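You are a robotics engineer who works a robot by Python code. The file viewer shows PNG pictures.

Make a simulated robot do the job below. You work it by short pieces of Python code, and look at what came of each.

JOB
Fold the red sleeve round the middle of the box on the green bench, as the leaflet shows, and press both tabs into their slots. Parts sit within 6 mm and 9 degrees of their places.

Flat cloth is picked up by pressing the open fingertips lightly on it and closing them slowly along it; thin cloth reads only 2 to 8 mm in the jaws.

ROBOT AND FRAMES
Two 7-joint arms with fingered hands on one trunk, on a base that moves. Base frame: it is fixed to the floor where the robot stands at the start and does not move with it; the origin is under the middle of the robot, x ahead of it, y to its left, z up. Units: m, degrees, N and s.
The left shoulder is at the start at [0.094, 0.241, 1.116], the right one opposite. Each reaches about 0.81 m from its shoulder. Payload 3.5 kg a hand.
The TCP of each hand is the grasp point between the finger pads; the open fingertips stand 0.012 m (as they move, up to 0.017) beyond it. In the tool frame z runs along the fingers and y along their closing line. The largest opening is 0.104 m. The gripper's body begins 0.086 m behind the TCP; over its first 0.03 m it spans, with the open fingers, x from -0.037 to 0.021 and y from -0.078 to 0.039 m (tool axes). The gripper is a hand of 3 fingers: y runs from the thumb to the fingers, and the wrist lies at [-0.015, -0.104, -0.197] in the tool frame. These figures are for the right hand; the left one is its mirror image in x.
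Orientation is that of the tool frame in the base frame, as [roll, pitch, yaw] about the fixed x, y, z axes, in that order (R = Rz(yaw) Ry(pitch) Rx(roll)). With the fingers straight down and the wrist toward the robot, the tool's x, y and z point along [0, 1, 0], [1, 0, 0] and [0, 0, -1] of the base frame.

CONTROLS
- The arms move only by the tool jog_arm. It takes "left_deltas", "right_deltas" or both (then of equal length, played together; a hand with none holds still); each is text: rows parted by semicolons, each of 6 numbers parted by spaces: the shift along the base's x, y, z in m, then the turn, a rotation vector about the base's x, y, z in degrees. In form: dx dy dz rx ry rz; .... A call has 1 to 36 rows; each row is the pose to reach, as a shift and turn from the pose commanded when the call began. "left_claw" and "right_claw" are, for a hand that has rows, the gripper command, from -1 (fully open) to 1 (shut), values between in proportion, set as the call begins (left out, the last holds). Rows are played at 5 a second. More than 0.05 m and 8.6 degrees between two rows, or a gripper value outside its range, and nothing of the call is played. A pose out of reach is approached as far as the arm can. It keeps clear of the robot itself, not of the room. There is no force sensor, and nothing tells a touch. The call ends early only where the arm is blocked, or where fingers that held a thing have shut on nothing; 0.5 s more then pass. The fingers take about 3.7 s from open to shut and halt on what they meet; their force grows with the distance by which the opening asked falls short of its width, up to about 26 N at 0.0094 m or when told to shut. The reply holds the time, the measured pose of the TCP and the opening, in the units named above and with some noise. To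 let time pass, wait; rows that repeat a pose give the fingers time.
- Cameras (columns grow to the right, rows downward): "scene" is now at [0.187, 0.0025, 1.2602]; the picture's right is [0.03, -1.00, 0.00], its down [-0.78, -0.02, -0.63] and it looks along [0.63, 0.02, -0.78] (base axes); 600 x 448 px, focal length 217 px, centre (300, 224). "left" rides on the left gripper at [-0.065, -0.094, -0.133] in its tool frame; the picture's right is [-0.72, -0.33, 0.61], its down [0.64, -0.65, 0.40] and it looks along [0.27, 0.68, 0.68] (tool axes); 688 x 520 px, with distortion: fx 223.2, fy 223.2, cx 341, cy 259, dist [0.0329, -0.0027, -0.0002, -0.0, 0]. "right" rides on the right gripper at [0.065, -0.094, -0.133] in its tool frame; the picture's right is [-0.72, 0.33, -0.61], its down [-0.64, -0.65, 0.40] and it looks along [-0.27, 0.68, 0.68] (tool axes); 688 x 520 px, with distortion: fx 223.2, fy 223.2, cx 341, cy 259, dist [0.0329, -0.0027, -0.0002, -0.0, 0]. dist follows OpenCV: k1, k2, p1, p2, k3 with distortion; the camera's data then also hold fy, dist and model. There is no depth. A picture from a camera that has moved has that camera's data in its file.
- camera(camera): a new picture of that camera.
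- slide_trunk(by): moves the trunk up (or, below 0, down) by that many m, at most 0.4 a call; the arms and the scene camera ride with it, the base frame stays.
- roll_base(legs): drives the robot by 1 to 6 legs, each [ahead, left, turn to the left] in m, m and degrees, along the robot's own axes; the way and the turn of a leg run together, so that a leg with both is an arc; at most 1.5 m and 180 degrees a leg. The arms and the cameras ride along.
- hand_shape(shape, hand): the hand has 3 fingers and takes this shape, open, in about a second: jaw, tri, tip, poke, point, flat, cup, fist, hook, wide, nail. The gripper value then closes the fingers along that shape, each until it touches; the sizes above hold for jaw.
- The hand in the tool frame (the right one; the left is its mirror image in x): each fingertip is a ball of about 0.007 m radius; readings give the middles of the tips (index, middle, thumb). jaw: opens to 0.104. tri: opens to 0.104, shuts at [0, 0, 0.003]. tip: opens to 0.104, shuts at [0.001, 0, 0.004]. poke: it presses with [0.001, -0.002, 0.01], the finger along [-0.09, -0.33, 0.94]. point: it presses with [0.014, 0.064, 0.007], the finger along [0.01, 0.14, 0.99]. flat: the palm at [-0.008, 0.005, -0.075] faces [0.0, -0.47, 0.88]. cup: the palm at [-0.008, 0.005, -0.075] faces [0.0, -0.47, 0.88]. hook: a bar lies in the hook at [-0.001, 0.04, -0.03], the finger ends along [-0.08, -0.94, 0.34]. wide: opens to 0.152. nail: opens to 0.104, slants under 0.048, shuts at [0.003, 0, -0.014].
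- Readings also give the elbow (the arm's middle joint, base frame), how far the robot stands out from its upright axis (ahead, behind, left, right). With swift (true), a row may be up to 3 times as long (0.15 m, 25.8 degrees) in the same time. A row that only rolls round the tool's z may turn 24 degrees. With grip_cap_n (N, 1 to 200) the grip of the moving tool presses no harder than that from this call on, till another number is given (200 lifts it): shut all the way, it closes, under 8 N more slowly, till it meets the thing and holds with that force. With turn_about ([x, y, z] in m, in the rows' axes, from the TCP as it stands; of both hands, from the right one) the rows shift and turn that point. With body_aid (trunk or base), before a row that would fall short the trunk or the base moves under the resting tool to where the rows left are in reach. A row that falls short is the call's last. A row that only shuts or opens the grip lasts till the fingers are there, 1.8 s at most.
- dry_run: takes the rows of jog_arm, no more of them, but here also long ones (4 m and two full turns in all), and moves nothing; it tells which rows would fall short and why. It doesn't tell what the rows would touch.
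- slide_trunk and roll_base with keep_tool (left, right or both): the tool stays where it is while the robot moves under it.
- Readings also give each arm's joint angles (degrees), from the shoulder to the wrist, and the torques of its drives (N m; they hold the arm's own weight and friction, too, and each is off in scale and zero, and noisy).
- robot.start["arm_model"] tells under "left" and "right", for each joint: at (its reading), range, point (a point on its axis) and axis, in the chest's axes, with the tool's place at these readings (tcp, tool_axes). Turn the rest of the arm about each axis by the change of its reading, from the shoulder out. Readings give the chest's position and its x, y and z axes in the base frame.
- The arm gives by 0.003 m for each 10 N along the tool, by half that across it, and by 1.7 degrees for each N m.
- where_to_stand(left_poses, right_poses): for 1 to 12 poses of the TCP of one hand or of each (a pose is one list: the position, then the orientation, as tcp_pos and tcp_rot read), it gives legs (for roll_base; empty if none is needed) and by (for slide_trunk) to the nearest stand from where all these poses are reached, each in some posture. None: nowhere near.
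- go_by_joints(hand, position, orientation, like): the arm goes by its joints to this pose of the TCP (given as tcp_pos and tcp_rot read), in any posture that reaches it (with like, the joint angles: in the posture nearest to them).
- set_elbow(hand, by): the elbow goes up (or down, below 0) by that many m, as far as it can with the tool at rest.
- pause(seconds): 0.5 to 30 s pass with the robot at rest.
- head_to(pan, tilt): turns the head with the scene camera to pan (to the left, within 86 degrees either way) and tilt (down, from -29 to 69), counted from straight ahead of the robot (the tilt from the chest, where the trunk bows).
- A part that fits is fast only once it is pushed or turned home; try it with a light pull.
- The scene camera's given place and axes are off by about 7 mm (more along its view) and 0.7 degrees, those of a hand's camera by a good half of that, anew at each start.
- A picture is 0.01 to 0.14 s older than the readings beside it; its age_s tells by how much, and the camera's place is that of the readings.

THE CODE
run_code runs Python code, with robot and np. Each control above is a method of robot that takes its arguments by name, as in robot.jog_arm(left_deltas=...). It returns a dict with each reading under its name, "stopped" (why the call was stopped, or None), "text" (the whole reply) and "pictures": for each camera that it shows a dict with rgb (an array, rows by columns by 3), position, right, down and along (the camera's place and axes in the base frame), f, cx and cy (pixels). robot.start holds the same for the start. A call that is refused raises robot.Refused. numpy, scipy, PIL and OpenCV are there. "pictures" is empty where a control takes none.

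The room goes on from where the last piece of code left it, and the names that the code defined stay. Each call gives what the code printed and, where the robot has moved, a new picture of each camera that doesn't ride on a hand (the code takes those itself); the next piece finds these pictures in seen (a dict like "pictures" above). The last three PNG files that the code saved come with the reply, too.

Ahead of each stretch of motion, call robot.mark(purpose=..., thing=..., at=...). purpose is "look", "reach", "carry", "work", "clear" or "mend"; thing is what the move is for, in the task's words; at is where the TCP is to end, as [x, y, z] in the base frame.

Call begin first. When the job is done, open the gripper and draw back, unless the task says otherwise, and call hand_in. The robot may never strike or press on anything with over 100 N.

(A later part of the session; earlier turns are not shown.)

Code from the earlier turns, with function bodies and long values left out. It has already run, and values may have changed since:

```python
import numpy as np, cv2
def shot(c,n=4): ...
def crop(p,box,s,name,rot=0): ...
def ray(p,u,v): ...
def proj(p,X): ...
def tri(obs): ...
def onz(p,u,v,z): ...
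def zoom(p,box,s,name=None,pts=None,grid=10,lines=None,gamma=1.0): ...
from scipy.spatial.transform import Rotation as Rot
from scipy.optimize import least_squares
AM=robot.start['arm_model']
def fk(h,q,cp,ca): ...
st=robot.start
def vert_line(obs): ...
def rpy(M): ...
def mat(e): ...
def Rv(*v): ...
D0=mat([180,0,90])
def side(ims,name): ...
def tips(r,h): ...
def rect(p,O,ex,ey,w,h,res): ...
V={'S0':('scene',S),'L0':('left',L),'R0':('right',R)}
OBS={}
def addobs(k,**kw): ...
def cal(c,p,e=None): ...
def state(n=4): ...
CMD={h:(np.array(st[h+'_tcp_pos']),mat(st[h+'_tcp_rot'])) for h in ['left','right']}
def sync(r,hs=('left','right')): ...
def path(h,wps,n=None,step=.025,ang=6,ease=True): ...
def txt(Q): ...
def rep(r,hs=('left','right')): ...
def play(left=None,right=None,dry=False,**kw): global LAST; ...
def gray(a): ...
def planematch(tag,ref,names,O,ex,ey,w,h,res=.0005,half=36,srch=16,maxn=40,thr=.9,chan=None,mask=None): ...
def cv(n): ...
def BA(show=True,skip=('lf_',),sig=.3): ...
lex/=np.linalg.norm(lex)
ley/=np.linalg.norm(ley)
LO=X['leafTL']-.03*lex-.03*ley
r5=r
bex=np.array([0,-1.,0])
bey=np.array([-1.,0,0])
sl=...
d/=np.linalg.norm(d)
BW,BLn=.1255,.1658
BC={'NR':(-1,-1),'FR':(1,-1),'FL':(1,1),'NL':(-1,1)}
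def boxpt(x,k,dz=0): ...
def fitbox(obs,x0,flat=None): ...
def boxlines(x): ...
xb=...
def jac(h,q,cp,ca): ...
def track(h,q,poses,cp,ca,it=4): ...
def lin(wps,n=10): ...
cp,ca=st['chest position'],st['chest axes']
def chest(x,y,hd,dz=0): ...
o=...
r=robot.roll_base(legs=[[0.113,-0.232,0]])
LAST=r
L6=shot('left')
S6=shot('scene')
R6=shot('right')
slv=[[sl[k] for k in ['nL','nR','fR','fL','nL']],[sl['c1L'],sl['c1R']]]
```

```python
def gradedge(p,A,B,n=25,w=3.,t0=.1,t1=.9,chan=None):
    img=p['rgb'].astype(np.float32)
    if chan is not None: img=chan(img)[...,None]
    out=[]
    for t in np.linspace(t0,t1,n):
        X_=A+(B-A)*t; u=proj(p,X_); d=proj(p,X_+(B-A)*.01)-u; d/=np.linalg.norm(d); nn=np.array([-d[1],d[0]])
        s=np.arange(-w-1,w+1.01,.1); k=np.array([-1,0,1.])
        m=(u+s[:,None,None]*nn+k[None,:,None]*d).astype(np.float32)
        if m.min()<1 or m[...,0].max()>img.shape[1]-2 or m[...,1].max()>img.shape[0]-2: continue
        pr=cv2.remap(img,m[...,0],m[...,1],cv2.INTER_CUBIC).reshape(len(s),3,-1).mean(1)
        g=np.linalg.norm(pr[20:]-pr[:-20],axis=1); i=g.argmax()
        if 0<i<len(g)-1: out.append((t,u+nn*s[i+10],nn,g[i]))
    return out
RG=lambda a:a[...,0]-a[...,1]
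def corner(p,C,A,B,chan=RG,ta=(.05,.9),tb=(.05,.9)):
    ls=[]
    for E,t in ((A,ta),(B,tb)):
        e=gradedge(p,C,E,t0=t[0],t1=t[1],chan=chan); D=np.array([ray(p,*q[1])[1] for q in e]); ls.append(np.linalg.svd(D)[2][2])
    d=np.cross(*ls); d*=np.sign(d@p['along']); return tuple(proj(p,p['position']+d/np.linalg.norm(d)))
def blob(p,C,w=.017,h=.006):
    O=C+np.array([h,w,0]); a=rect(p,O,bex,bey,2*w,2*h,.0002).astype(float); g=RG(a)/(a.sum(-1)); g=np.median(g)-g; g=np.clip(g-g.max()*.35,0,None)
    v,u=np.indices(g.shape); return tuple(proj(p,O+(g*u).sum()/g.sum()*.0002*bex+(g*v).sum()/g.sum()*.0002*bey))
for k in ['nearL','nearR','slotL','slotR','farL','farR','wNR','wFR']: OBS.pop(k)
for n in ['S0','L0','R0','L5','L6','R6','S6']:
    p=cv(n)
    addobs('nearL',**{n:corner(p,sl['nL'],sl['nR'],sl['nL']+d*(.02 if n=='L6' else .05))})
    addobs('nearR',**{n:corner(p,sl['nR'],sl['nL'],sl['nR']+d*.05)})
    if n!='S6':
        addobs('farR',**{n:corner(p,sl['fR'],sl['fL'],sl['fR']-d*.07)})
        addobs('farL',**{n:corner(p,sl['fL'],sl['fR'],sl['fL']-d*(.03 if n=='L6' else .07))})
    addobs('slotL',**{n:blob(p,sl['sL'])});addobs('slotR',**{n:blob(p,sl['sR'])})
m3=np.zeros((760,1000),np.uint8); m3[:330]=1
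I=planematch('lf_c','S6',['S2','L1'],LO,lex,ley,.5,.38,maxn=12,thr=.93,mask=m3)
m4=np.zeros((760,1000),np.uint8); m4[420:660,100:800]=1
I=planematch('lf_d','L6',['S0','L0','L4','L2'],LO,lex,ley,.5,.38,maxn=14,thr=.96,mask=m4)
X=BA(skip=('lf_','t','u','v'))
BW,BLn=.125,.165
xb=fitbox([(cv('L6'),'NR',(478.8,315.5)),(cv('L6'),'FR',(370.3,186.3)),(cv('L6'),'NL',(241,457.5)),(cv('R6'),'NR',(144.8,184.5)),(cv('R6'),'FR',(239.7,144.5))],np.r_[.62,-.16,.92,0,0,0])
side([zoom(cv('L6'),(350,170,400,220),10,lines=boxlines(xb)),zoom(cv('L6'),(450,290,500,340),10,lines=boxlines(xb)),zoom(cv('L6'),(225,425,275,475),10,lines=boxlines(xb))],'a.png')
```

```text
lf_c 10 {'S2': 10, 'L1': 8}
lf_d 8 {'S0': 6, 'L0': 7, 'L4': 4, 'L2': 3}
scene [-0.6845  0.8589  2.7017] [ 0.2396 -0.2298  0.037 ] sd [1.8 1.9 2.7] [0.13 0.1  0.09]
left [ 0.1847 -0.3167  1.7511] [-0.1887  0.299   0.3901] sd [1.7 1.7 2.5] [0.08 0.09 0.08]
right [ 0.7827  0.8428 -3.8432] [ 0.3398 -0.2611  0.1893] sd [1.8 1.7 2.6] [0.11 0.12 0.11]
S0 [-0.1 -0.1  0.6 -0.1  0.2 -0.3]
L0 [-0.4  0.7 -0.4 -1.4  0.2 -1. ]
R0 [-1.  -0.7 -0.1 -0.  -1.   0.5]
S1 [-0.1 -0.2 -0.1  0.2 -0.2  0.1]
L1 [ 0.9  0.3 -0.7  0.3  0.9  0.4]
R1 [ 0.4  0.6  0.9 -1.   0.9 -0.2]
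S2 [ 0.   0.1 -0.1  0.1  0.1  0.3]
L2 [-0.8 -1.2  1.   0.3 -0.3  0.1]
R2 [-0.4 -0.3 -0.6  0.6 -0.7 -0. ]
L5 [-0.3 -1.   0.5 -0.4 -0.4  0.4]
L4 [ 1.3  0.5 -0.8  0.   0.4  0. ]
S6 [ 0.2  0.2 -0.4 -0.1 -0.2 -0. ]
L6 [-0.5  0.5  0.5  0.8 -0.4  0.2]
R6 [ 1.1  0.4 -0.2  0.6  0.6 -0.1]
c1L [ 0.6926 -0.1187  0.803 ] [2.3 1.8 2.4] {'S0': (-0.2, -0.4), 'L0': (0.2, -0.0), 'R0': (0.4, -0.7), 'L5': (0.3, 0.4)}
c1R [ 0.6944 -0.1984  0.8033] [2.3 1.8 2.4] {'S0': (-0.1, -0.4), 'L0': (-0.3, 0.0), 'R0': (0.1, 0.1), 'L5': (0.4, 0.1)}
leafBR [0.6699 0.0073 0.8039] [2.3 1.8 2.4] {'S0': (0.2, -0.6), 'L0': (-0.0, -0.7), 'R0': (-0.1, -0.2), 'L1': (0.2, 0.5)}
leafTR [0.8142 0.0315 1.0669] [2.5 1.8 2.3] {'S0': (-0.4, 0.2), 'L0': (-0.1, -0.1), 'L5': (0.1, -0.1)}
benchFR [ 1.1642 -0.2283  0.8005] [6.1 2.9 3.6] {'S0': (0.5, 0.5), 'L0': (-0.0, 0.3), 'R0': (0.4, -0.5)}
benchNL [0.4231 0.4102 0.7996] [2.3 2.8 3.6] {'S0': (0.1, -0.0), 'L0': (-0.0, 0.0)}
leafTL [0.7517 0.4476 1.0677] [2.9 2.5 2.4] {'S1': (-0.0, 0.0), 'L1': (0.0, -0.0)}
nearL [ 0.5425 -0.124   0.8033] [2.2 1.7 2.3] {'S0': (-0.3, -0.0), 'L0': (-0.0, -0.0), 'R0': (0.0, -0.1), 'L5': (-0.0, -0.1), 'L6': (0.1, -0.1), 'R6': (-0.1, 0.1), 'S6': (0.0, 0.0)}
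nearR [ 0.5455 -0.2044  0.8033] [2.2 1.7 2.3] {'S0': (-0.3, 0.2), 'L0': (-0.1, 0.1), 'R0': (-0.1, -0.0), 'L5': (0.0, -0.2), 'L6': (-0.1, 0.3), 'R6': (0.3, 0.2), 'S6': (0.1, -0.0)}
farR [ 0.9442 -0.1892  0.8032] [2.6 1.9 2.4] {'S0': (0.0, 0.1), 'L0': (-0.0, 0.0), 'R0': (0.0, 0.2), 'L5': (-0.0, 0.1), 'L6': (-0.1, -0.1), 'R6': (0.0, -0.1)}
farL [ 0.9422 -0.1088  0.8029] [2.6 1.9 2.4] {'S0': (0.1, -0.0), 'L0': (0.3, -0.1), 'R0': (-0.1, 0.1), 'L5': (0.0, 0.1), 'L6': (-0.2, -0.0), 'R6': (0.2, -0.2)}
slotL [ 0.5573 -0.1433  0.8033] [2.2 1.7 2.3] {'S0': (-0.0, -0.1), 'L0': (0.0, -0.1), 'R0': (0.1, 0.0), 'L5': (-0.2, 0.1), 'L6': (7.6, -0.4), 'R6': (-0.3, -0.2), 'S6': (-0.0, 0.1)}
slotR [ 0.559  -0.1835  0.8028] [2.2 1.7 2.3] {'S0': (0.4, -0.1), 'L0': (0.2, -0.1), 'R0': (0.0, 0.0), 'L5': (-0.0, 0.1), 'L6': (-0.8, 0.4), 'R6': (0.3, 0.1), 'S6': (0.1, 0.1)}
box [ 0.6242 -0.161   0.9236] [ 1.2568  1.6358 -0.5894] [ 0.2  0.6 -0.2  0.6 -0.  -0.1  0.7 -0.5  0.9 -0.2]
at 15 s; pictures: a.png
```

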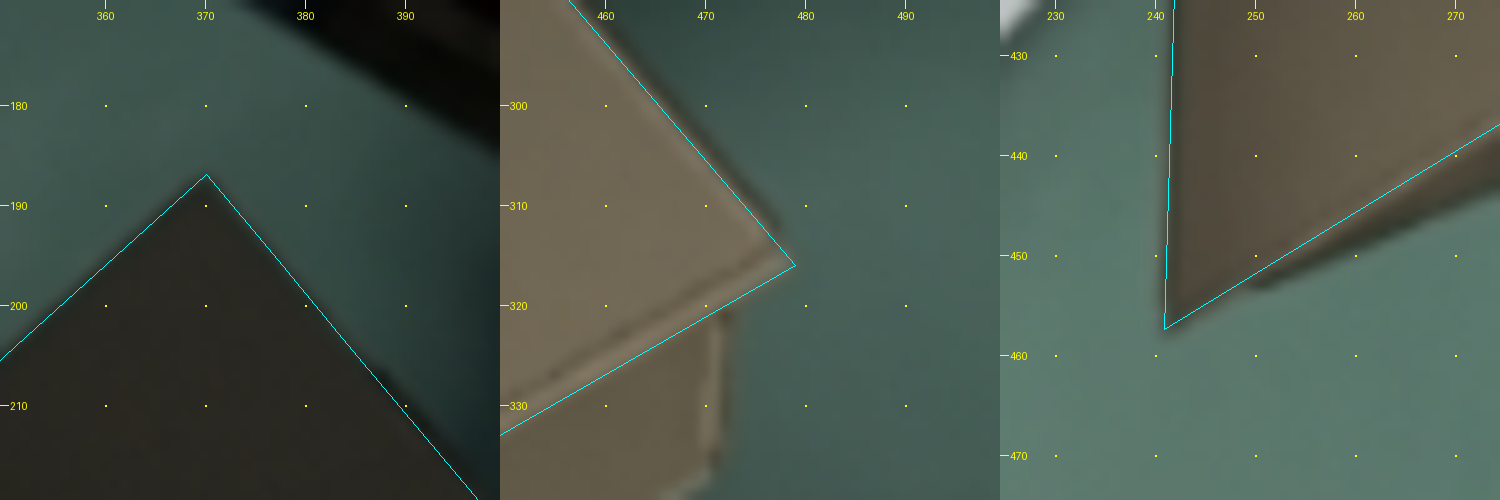

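```python
OBS['slotL'].pop('L6')
RP=Rv(-.6,-1,2.75)@CMD['left'][1]; tg=CMD['left'][0]+[.0028,-.0003,0]; tg[2]=0.840
robot.mark(purpose='carry',thing='box',at=[tg[0],tg[1],0.837])
r=play(left=path('left',[(tg+[0,0,.025],RP),(tg,RP)],step=.013))
L7=shot('left');S7=shot('scene');R7=shot('right'); r7=r
V.update(S7=('scene',S7),L7=('left',L7),R7=('right',R7))
def slvlines():
    return [[X[k] for k in ['nearL','nearR','farR','farL','nearL']],[X['c1L'],X['c1R']]]
goal=np.r_[.626,-.1611,.858,0,0,np.radians(2.15)]
zoom(cv('L7'),(220,150,520,480),4,'a.png',lines=slvlines()+boxlines(goal),grid=20,gamma=.7)
zoom(cv('R7'),(0,50,300,260),5,'b.png',lines=slvlines()+boxlines(goal),grid=20,gamma=.7)
zoom(cv('S7'),(220,150,340,290),8,'c.png',lines=slvlines()+boxlines(goal),grid=20,gamma=.7)
```

```text
t 16.3 stopped None base [0.1138, -0.2361, -0.0] chest [0.1875, -0.2353, 1.1208]
left [0.6252, -0.1745, 0.8394] [178.8, 0.2, 94.6] w 0.1258 err mm [ 1.1  0.3 -0.6]
  q [79.1, 25.0, -81.6, 114.1, 32.2, -95.8, 86.8] tau [11.56, -0.4, 7.33, 2.66, -0.74, 0.17, 0.01] elbow [0.4717, 0.1048, 1.0103] tips [[-0.0064, 0.0705, -0.0039], [0.011, 0.0693, -0.0024], [-0.0009, -0.0676, -0.0046]]
at 16 s; pictures: scene, a.png, b.png, c.png
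```

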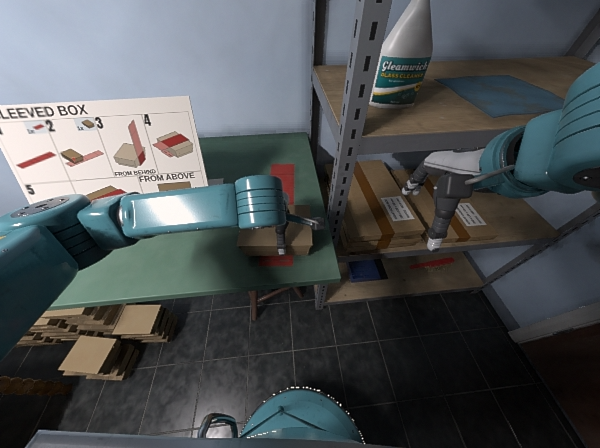

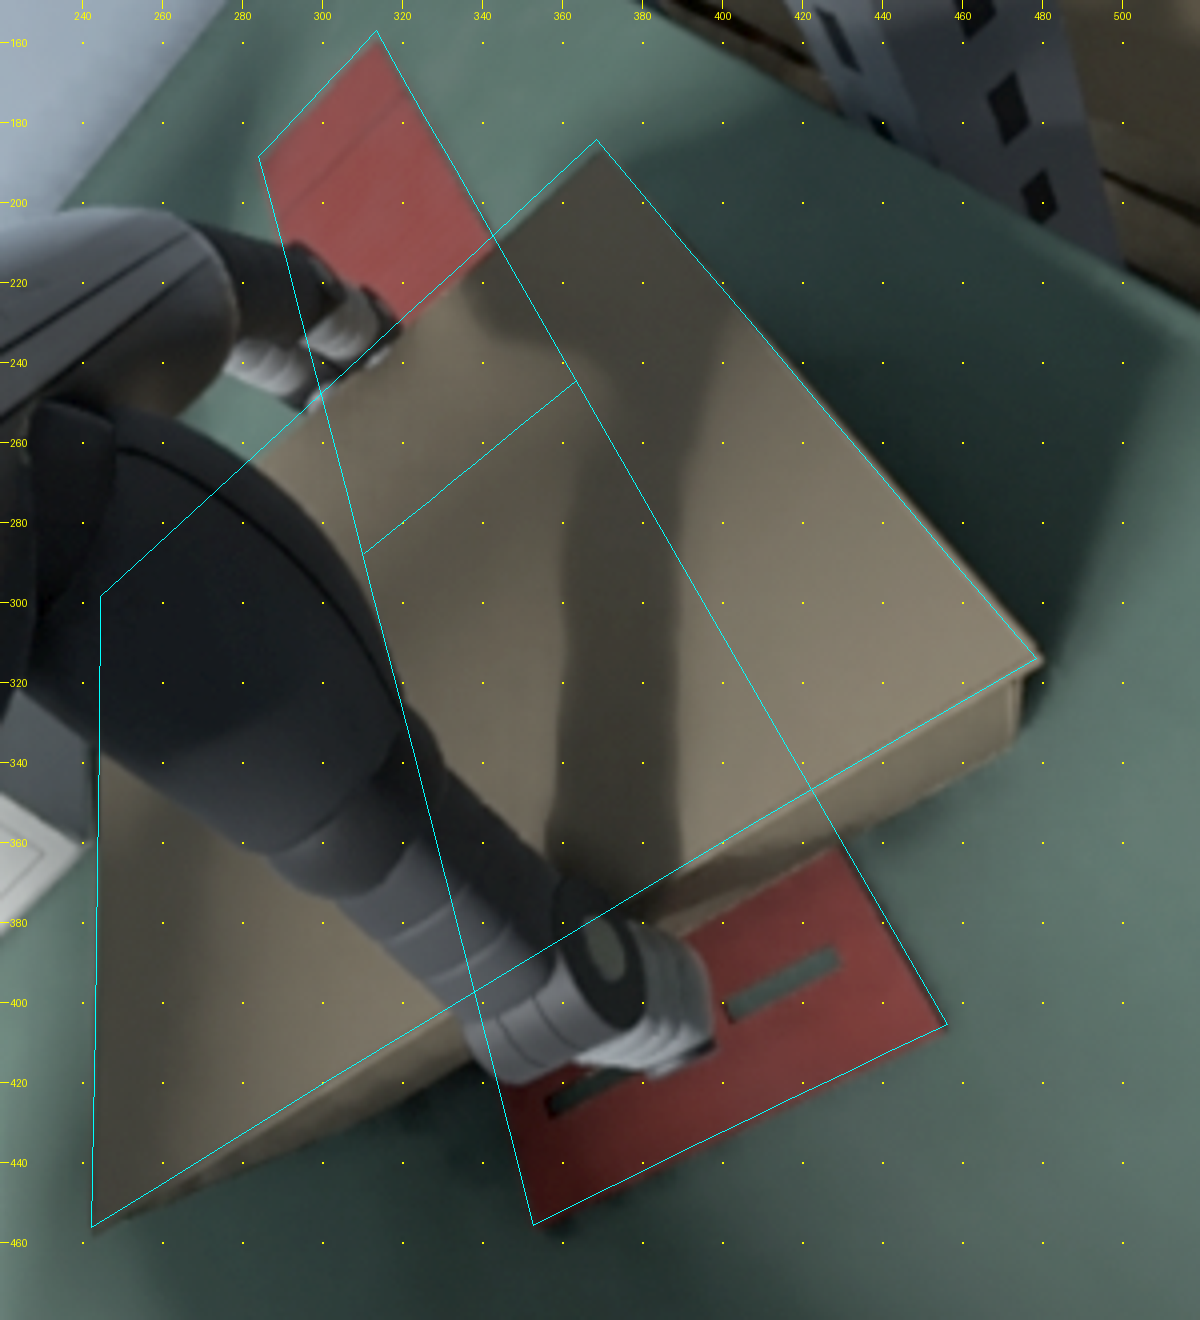

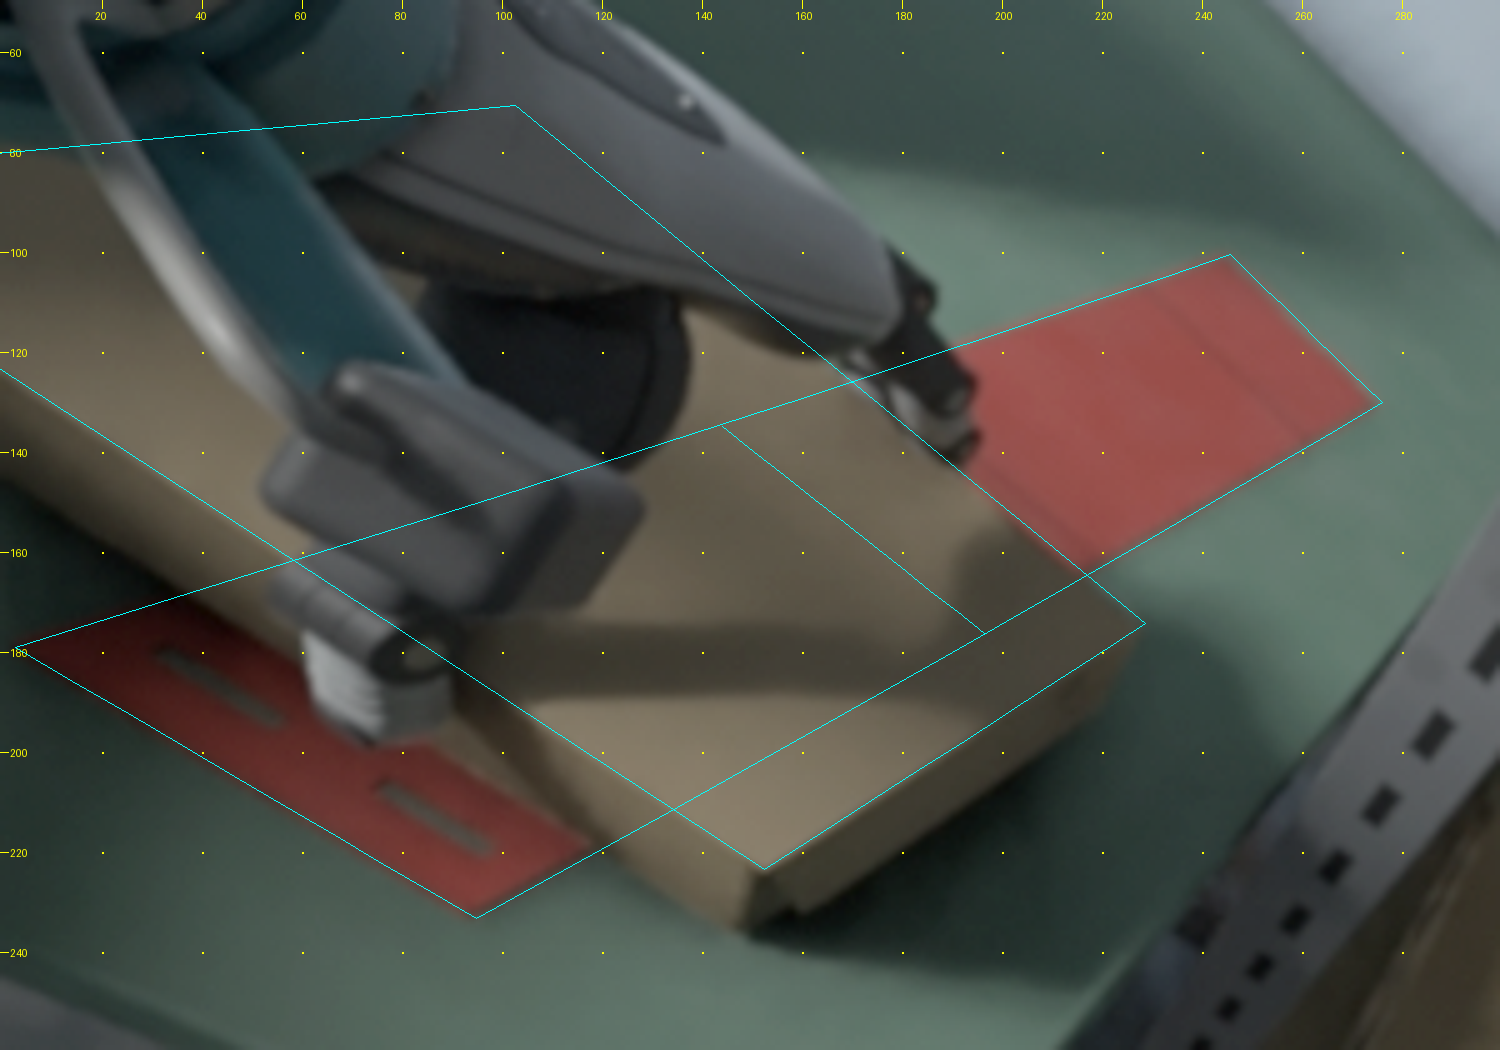

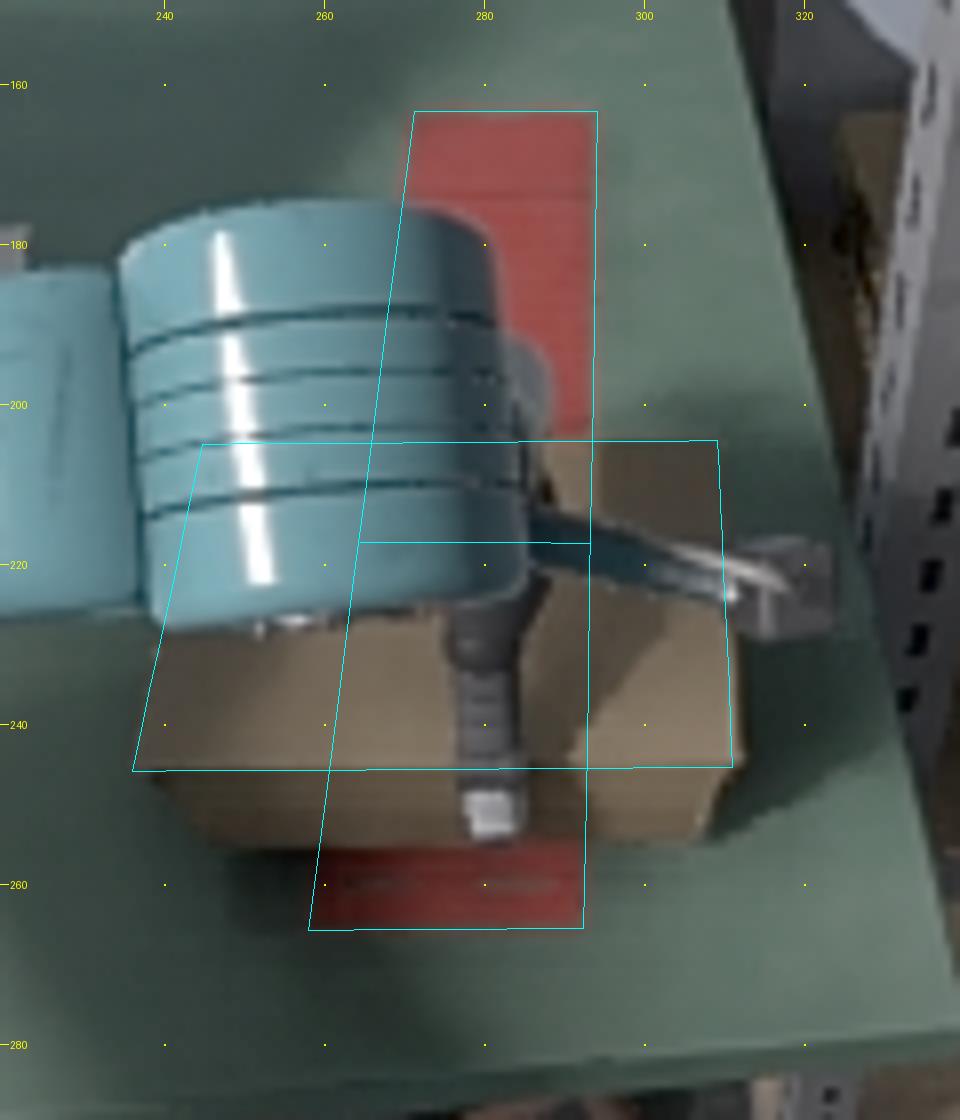

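```python
tg=CMD['left'][0]+[0,.0005,-.0025]
robot.mark(purpose='carry',thing='box',at=tg.tolist())
r=play(left=path('left',[(tg,RP)],n=1))
L8a=shot('left',1)
robot.mark(purpose='clear',thing='box',at=tg.tolist())
r=play(left=np.zeros((1,6)),left_claw=-0.92)
L8=shot('left');S8=shot('scene');R8=shot('right'); r8=r
V.update(S8=('scene',S8),L8=('left',L8),R8=('right',R8))
goal[2]=.8555
zoom(cv('L8'),(220,150,520,480),4,'a.png',lines=slvlines()+boxlines(goal),grid=20,gamma=.7)
zoom(cv('R8'),(0,50,300,260),5,'b.png',lines=slvlines()+boxlines(goal),grid=20,gamma=.7)
```

```text
t 16.7 stopped None base [0.1138, -0.2361, -0.0] chest [0.1873, -0.2353, 1.1209]
left [0.6252, -0.1747, 0.8389] [178.7, 0.4, 94.6] w 0.1258 err mm [ 1.1 -0.4  1.4]
  q [79.0, 25.0, -81.6, 114.1, 32.0, -95.6, 86.9] tau [10.28, -0.26, 5.95, 1.8, -0.36, 0.21, -0.02] elbow [0.4733, 0.1086, 1.0086] tips [[-0.0064, 0.0705, -0.0039], [0.011, 0.0693, -0.0024], [-0.0009, -0.0676, -0.0046]]
t 18.3 stopped None base [0.1138, -0.2361, -0.0] chest [0.1874, -0.2353, 1.1208]
left [0.6251, -0.1747, 0.8371] [179.0, 0.4, 94.5] w 0.1481 err mm [ 1.  -0.4 -0.4]
  q [78.9, 25.0, -81.7, 114.0, 32.1, -95.6, 86.8] tau [11.77, -0.32, 7.44, 2.13, -0.69, 0.16, 0.0] elbow [0.4712, 0.1091, 1.0077] tips [[-0.0057, 0.0795, -0.0106], [0.0108, 0.0802, -0.0105], [0.0005, -0.0828, -0.0152]]
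at 18 s; pictures: scene, a.png, b.png
```

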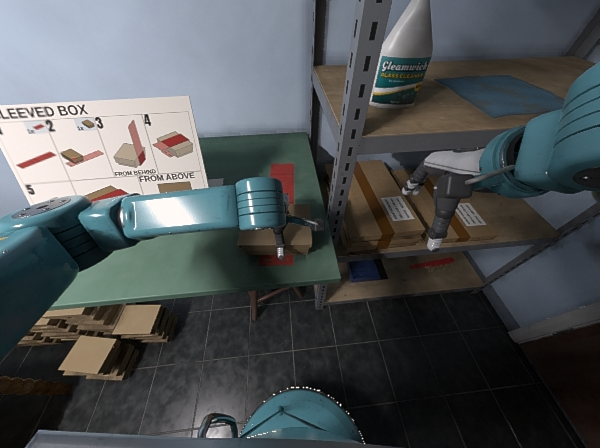

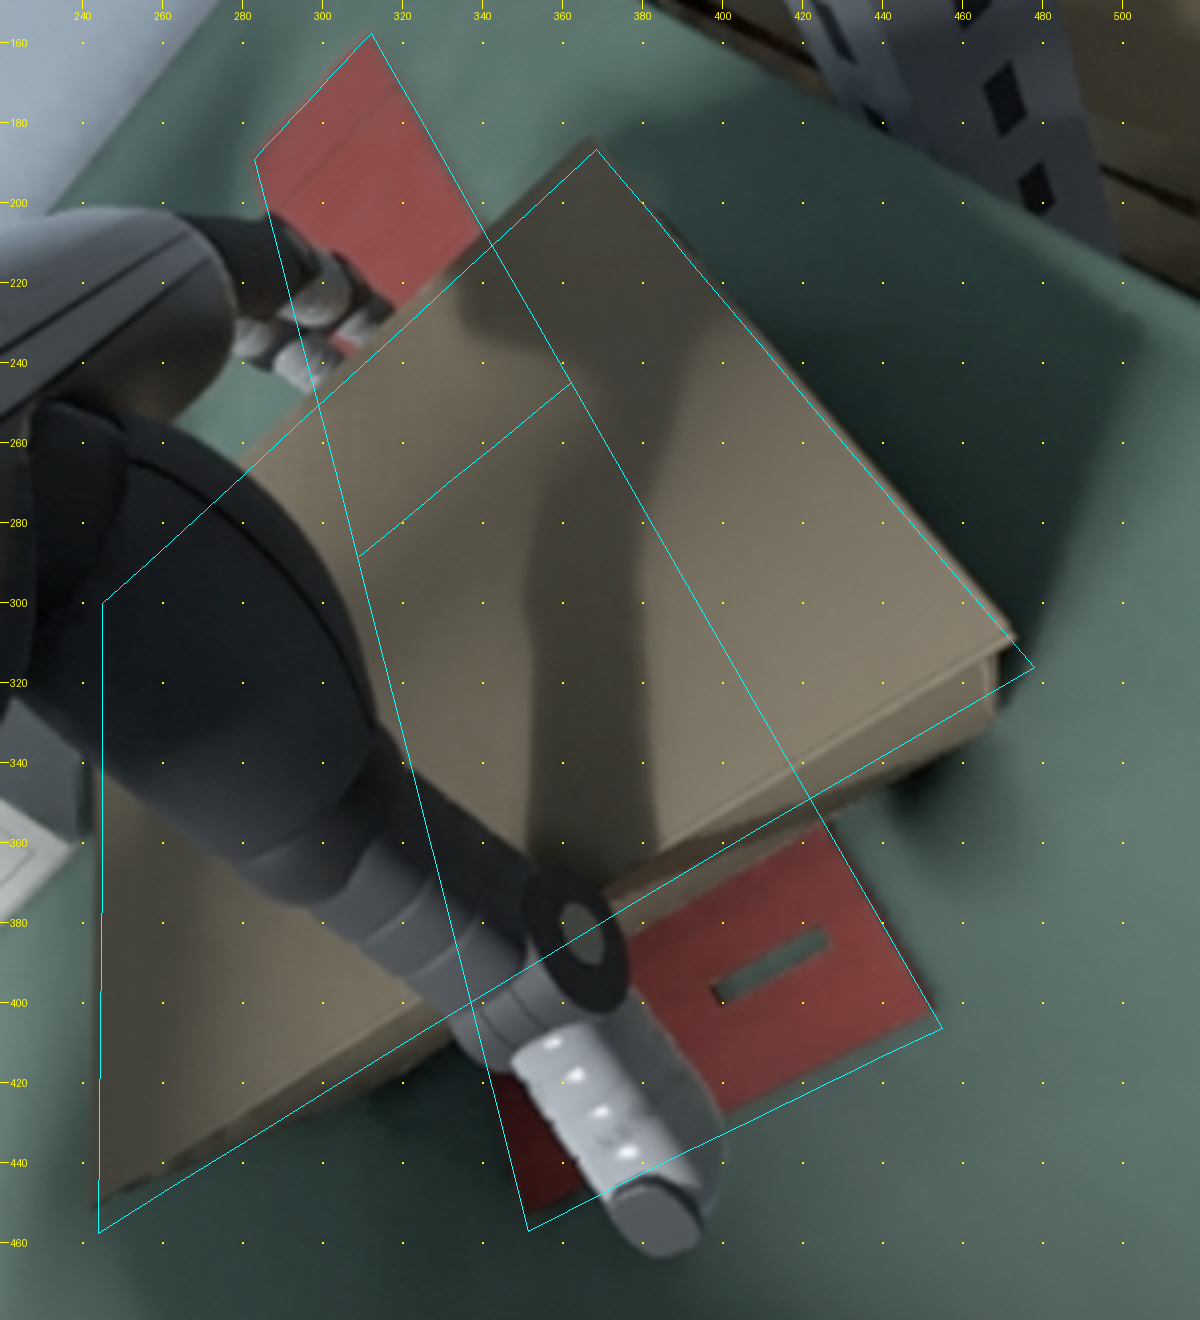

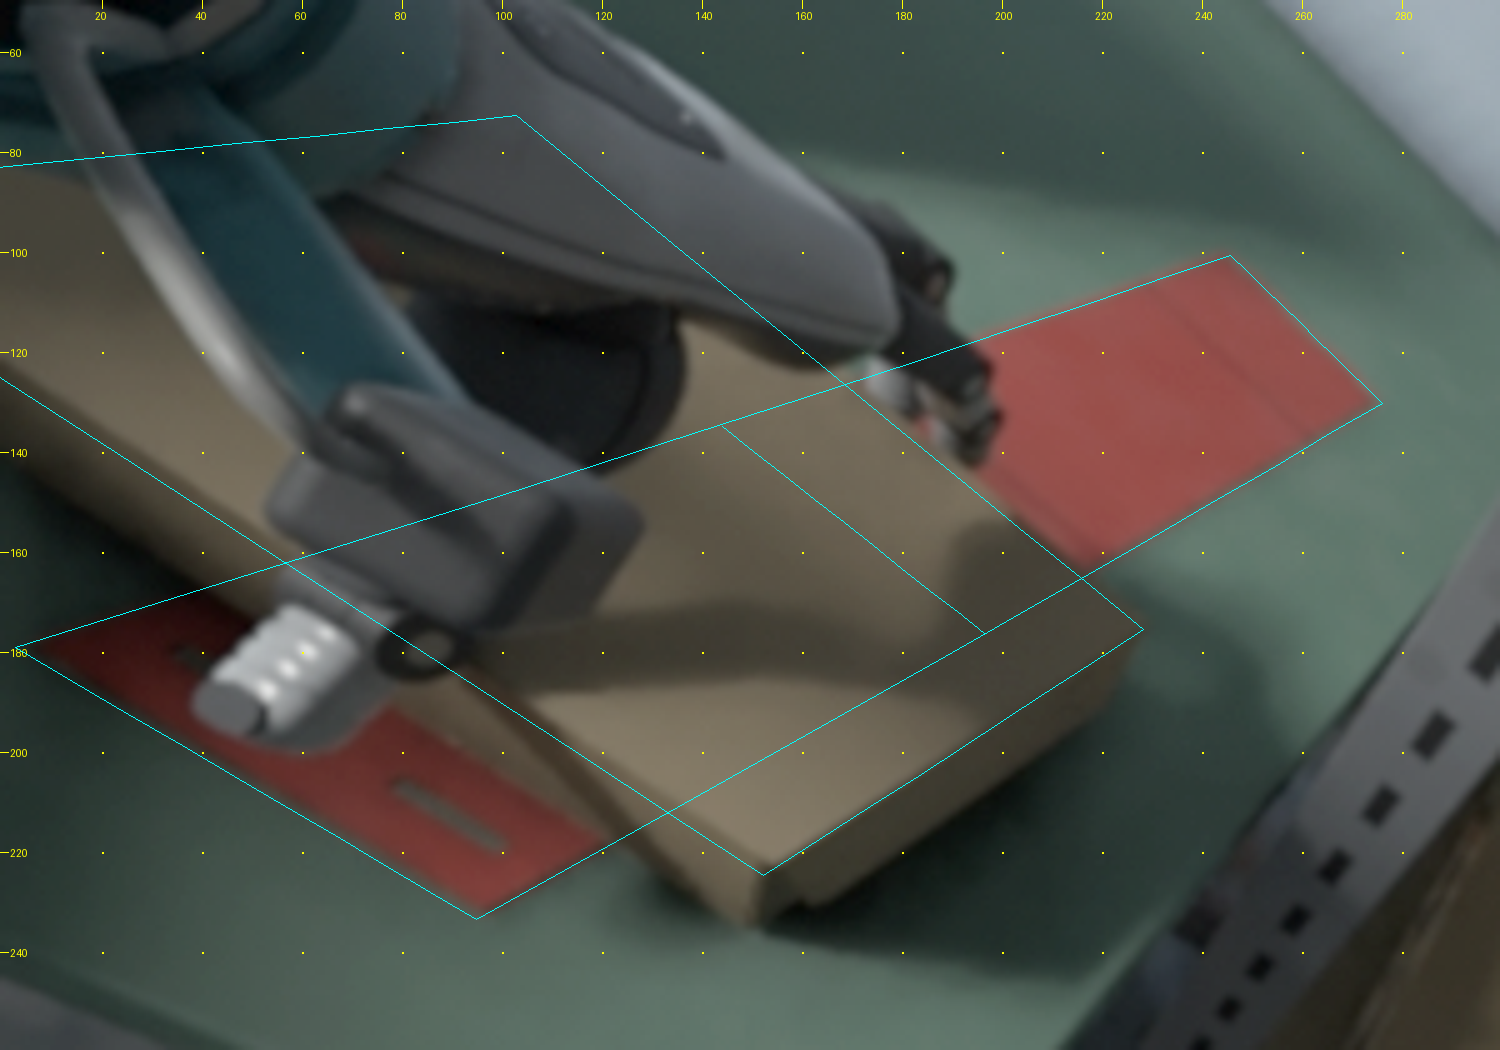

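```python
def fit_edges(fn,x0,segs,prior=None,ws=(6,3,2),show=True):
    x=np.array(x0,float)
    for w in ws:
        M=fn(x); E=[]
        for p,a,b,t0,t1,ch in segs:
            e=gradedge(p,M[a],M[b],n=12,w=w,t0=t0,t1=t1,chan=ch)
            if e: E.append((p,a,b,np.array([q[0] for q in e]),np.array([q[1] for q in e]),np.array([q[2] for q in e])))
        def rs(x):
            M=fn(x); return [((proj(p,M[a]+(M[b]-M[a])*t[:,None])-uv)*nn).sum(1) for p,a,b,t,uv,nn in E]
        s=least_squares(lambda x:np.concatenate(rs(x)+([prior(x)] if prior else [])),x,loss='soft_l1',f_scale=.5,x_scale='jac'); x=s.x
    if show: print('res',[(e[1]+e[2],round(float(np.median(q)),1),round(float(q.std()),1)) for e,q in zip(E,rs(x))])
    return x
ZS=0.8032; LB,LK,LT,LF_=.150,.057,.1352,.0568
def sleeve(x):
    # x: c1 centre x,y, yaw(deg), [a1,a2,a3 deg]
    a=np.radians(x[2]); d=np.array([np.cos(a),np.sin(a),0]); e=np.array([-d[1],d[0],0]); o=np.array([x[0],x[1],ZS]); up=np.array([0,0,1.])
    an=np.radians(np.cumsum(x[3:6])) if len(x)>3 else np.zeros(3)
    C={'n':o-LB*d,'s':o-.1358*d,'c1':o}
    C['c2']=o+LK*(np.cos(an[0])*d+np.sin(an[0])*up); C['c3']=C['c2']+LT*(np.cos(an[1])*d+np.sin(an[1])*up); C['f']=C['c3']+LF_*(np.cos(an[2])*d+np.sin(an[2])*up)
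    M=dict(C)
    for k,v in C.items(): M[k+'L']=v+.04*e; M[k+'R']=v-.04*e
    M['d']=d;M['e']=e; return M
def slines(x):
    M=sleeve(x); return [[M[k] for k in ['nL','c1L','c2L','c3L','fL','fR','c3R','c2R','c1R','nR','nL']]]+[[M[k+'L'],M[k+'R']] for k in ['c1','c2','c3']]
def boxm(x):
    y=np.r_[x[0],x[1],x[3] if len(x)>3 else .8555,0,0,np.radians(x[2])]; return {k:boxpt(y,k) for k in BC}
def blines(x):
    M=boxm(x); return [[M[k] for k in ['NR','FR','FL','NL','NR']]]
def rel(xs,xb):
    M=sleeve(xs); v=np.r_[xb[:2],ZS]-M['c1']; print('sleeve',xs,'box',xb,'box off (along, left) mm',round(v@M['d']*1000+68,1),round(v@M['e']*1000,1),'turn',round(xb[2]-xs[2],1))
l,rr,s_=cv('L8'),cv('R8'),cv('S8')
xs=fit_edges(sleeve,[.697,-.158,2.15],[(l,'nR','nL',.03,.45,RG),(l,'nR','c1R',.02,.2,RG),(l,'fR','c2R',.02,.7,RG),(l,'fL','c2L',.02,.3,RG),(l,'fL','fR',.05,.95,RG),(rr,'nR','nL',.03,.35,RG),(rr,'nR','c1R',.02,.2,RG),(rr,'nL','c1L',.02,.2,RG),(rr,'fR','c2R',.02,.9,RG),(rr,'fL','c2L',.02,.6,RG)])
xb=fit_edges(boxm,[.630,-.161,2.15,.8555],[(l,'NR','FR',.05,.95,None),(l,'FR','FL',.03,.4,None),(l,'NL','FL',.05,.55,None),(l,'NR','NL',.03,.35,None),(rr,'FR','FL',.03,.25,None),(rr,'NR','FR',.05,.5,None),(s_,'NR','FR',.02,.35,None),(s_,'NL','FL',.02,.35,None)])
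rel(xs,xb)
zoom(l,(220,150,520,480),4,'a.png',lines=slines(xs)+blines(xb),grid=20,gamma=.7)
```

```text
res [('nRnL', -0.1, 0.1), ('nRc1R', -0.5, 0.1), ('fRc2R', 0.3, 0.1), ('fLc2L', -0.0, 0.2), ('fLfR', 0.3, 0.2), ('nRnL', 0.3, 0.1), ('nRc1R', 0.4, 0.4), ('nLc1L', 0.5, 0.8), ('fRc2R', -0.2, 0.1), ('fLc2L', -0.2, 0.1)]
res [('NRFR', -0.2, 0.3), ('FRFL', -0.0, 0.2), ('NLFL', -0.1, 0.1), ('NRNL', -0.1, 0.1), ('FRFL', 0.5, 0.2), ('NRFR', 0.4, 0.1), ('NRFR', -0.4, 0.2), ('NLFL', 0.4, 0.1)]
sleeve [ 0.6959 -0.1582  2.3742] box [ 0.6286 -0.1618  2.1955  0.8578] box off (along, left) mm 0.6 -0.8 turn -0.2
at 18 s; pictures: a.png
```

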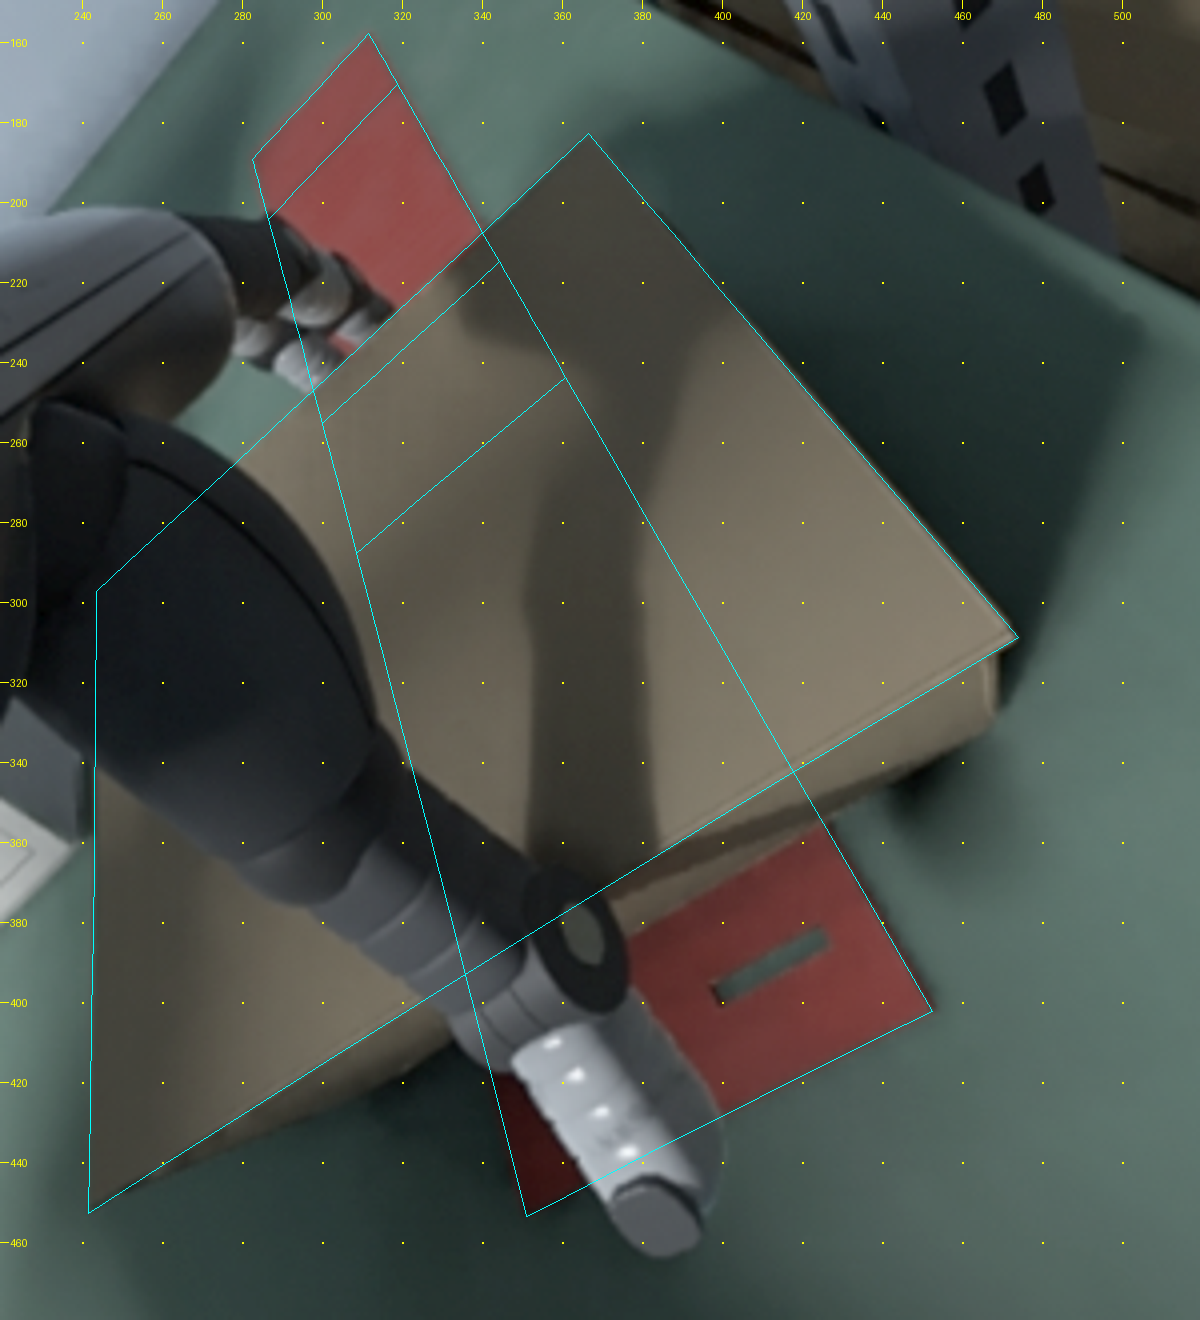

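```python
DX=.14
M=sleeve(xs); print(M['f'],M['c3'])
YL=mat([180,0,92.4]); 
def pitch(a,yaw=92.4): return Rot.from_rotvec(M['e']*np.radians(a)).as_matrix()@mat([180,0,yaw])
RH=Rv(12,0,0)@mat([180,0,112])
sh=np.array([-DX,0,0])
QL=path('left',[(CMD['left'][0]+[0,0,.025],CMD['left'][1]),([.66,-.167,.885],pitch(2)),(np.array([.93,-.147,.885])+sh,pitch(8)),(np.array([.93,-.147,.80])+sh,pitch(14))],n=20)
QR=path('right',[(np.array([.65,-.19,.905])+sh,RH),(np.array([.65,-.18,.865])+sh,RH)],n=20)
r=play(left=QL,right=QR,dry=True); print(r.keys())
for h,Q in (('left',QL),('right',QR)):
    o=track(h,LAST[h+'_joint angles'],[(CMD[h][0]+q[:3],Rv(*q[3:])@CMD[h][1]) for q in Q],LAST['chest position'],LAST['chest axes'])
    for i in (5,10,15,19): print(h,o[i][0].round(0),round(o[i][1],4),o[i][2][3].round(3),o[i][2][5].round(3))
```

```text
[ 0.9447 -0.1478  0.8032] [ 0.8879 -0.1502  0.8032]
every row is in reach
left fingertips at the last pose, as now bent (base frame): [[0.871, -0.15, 0.79], [0.87, -0.133, 0.789], [0.714, -0.151, 0.832]]
right fingertips at the last pose, as now bent (base frame): [[0.561, -0.153, 0.869], [0.568, -0.168, 0.864], [0.455, -0.202, 0.859]]
dict_keys(['stopped', 'text', 'every row is in reach', 'left fingertips at the last pose, as now bent (base frame)', 'right fingertips at the last pose, as now bent (base frame)', 'pictures'])
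left [ 85.  25. -76. 106.  43. -93.  76.] 0.0 [0.482 0.108 1.041] [ 0.565 -0.156  1.086]
left [ 89.  17. -74.  73.  49. -81.  56.] 0.0 [0.499 0.066 1.06 ] [ 0.687 -0.138  1.092]
left [ 89.  11. -73.  57.  53. -76.  47.] 0.0 [0.503 0.036 1.056] [ 0.724 -0.135  1.068]
left [ 85.   7. -74.  46.  53. -71.  43.] 0.0 [0.499 0.014 1.037] [ 0.736 -0.134  1.017]
right [  80.   31.  -54.  141.   55. -112.   78.] 0.0 [ 0.464 -0.612  1.033] [ 0.424 -0.374  1.175]
right [  77.   21.  -64.  137.   43. -104.   78.] 0.0 [ 0.475 -0.56   1.005] [ 0.419 -0.318  1.134]
right [ 72.  17. -72. 132.  33. -97.  77.] 0.0 [ 0.469 -0.536  0.978] [ 0.419 -0.283  1.087]
right [ 69.  17. -77. 129.  26. -92.  78.] 0.0 [ 0.458 -0.536  0.959] [ 0.419 -0.273  1.047]
at 18 s; pictures: scene
```

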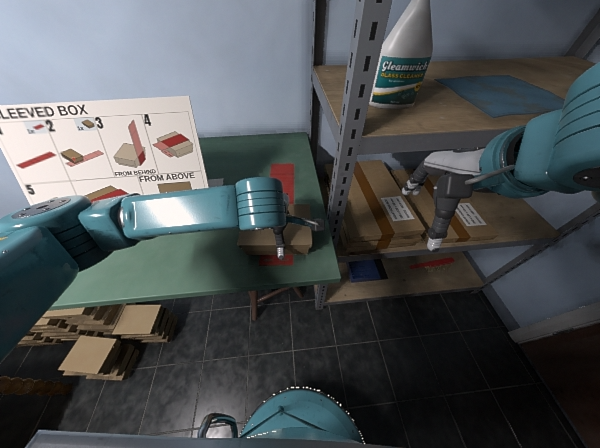

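```python
print('post',vert_line([(cv('S0'),445,105),(cv('L0'),608,45),(cv('R0'),640,108)]))
RH=Rv(0,0,22)@Rv(12,0,0)@D0
QL=path('left',[(CMD['left'][0]+[.001,0,.028],CMD['left'][1]),([.665,-.167,.882],pitch(2,94)),(np.array([.925,-.147,.878])+sh,pitch(8))],n=14)
QR=path('right',[(np.array([.64,-.172,.895])+sh,RH)],n=14)
robot.mark(purpose='reach',thing='red sleeve',at=[.925,-.147,.81])
r=play(left=QL,right=QR,right_claw=0.1)
r=robot.hand_shape(shape='nail',hand='left'); rep(r,['left'])
L9=shot('left');S9=shot('scene');R9=shot('right'); r9=r
V.update(S9=('scene',S9),L9=('left',L9),R9=('right',R9))
zoom(cv('L9'),(0,0,688,520),2,'a.png',lines=slines(xs)+blines(xb),pts=tips(r,'left'),grid=50,gamma=.7)
zoom(cv('R9'),(0,0,688,520),2,'b.png',lines=slines(xs)+blines(xb),pts=tips(r,'left'),grid=50,gamma=.7)
```

```text
post [ 0.7082 -0.3047]
t 21.6 stopped None base [0.1138, -0.2361, -0.0] chest [0.1874, -0.2353, 1.1209]
left [0.785, -0.1477, 0.8779] [-171.9, -0.1, 92.2] w 0.1445 err mm [ 0.  -0.7 -0.1]
  q [89.5, 13.7, -72.6, 64.1, 50.6, -78.5, 50.6] tau [15.42, -0.28, 6.76, 2.35, -0.54, 0.41, 0.08] elbow [0.5003, 0.0511, 1.0613] tips [[-0.0057, 0.0795, -0.0106], [0.0108, 0.0802, -0.0105], [0.0, -0.0803, -0.0117]]
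right [0.4989, -0.1732, 0.8966] [-179.9, -11.9, 112.0] w 0.0474 err mm [-1.1 -1.2  1.6]
  q [83.9, 15.6, -81.7, 128.4, 41.8, -89.9, 87.7] tau [10.06, -0.94, 5.39, 1.23, -0.68, 0.36, -0.03] elbow [0.4909, -0.5287, 1.0272] tips [[0.0054, 0.0301, 0.0042], [-0.011, 0.0302, 0.0034], [0.0002, -0.0324, 0.0031]]
t 22.5 stopped None base [0.1138, -0.2361, -0.0] chest [0.1874, -0.2353, 1.1209]
left [0.7848, -0.1475, 0.8776] [-172.0, -0.1, 92.3] w 0.0905 err mm [-0.2 -0.5 -0.4]
  q [89.5, 13.8, -72.6, 64.2, 50.6, -78.6, 50.7] tau [15.81, -0.26, 6.66, 2.26, -0.33, 0.44, -0.02] elbow [0.4962, 0.0512, 1.0597] tips [[0.0001, 0.0594, 0.0013], [0.0085, -0.0037, -0.0454], [-0.0014, -0.0597, 0.001]]
at 23 s; pictures: scene, a.png, b.png
```

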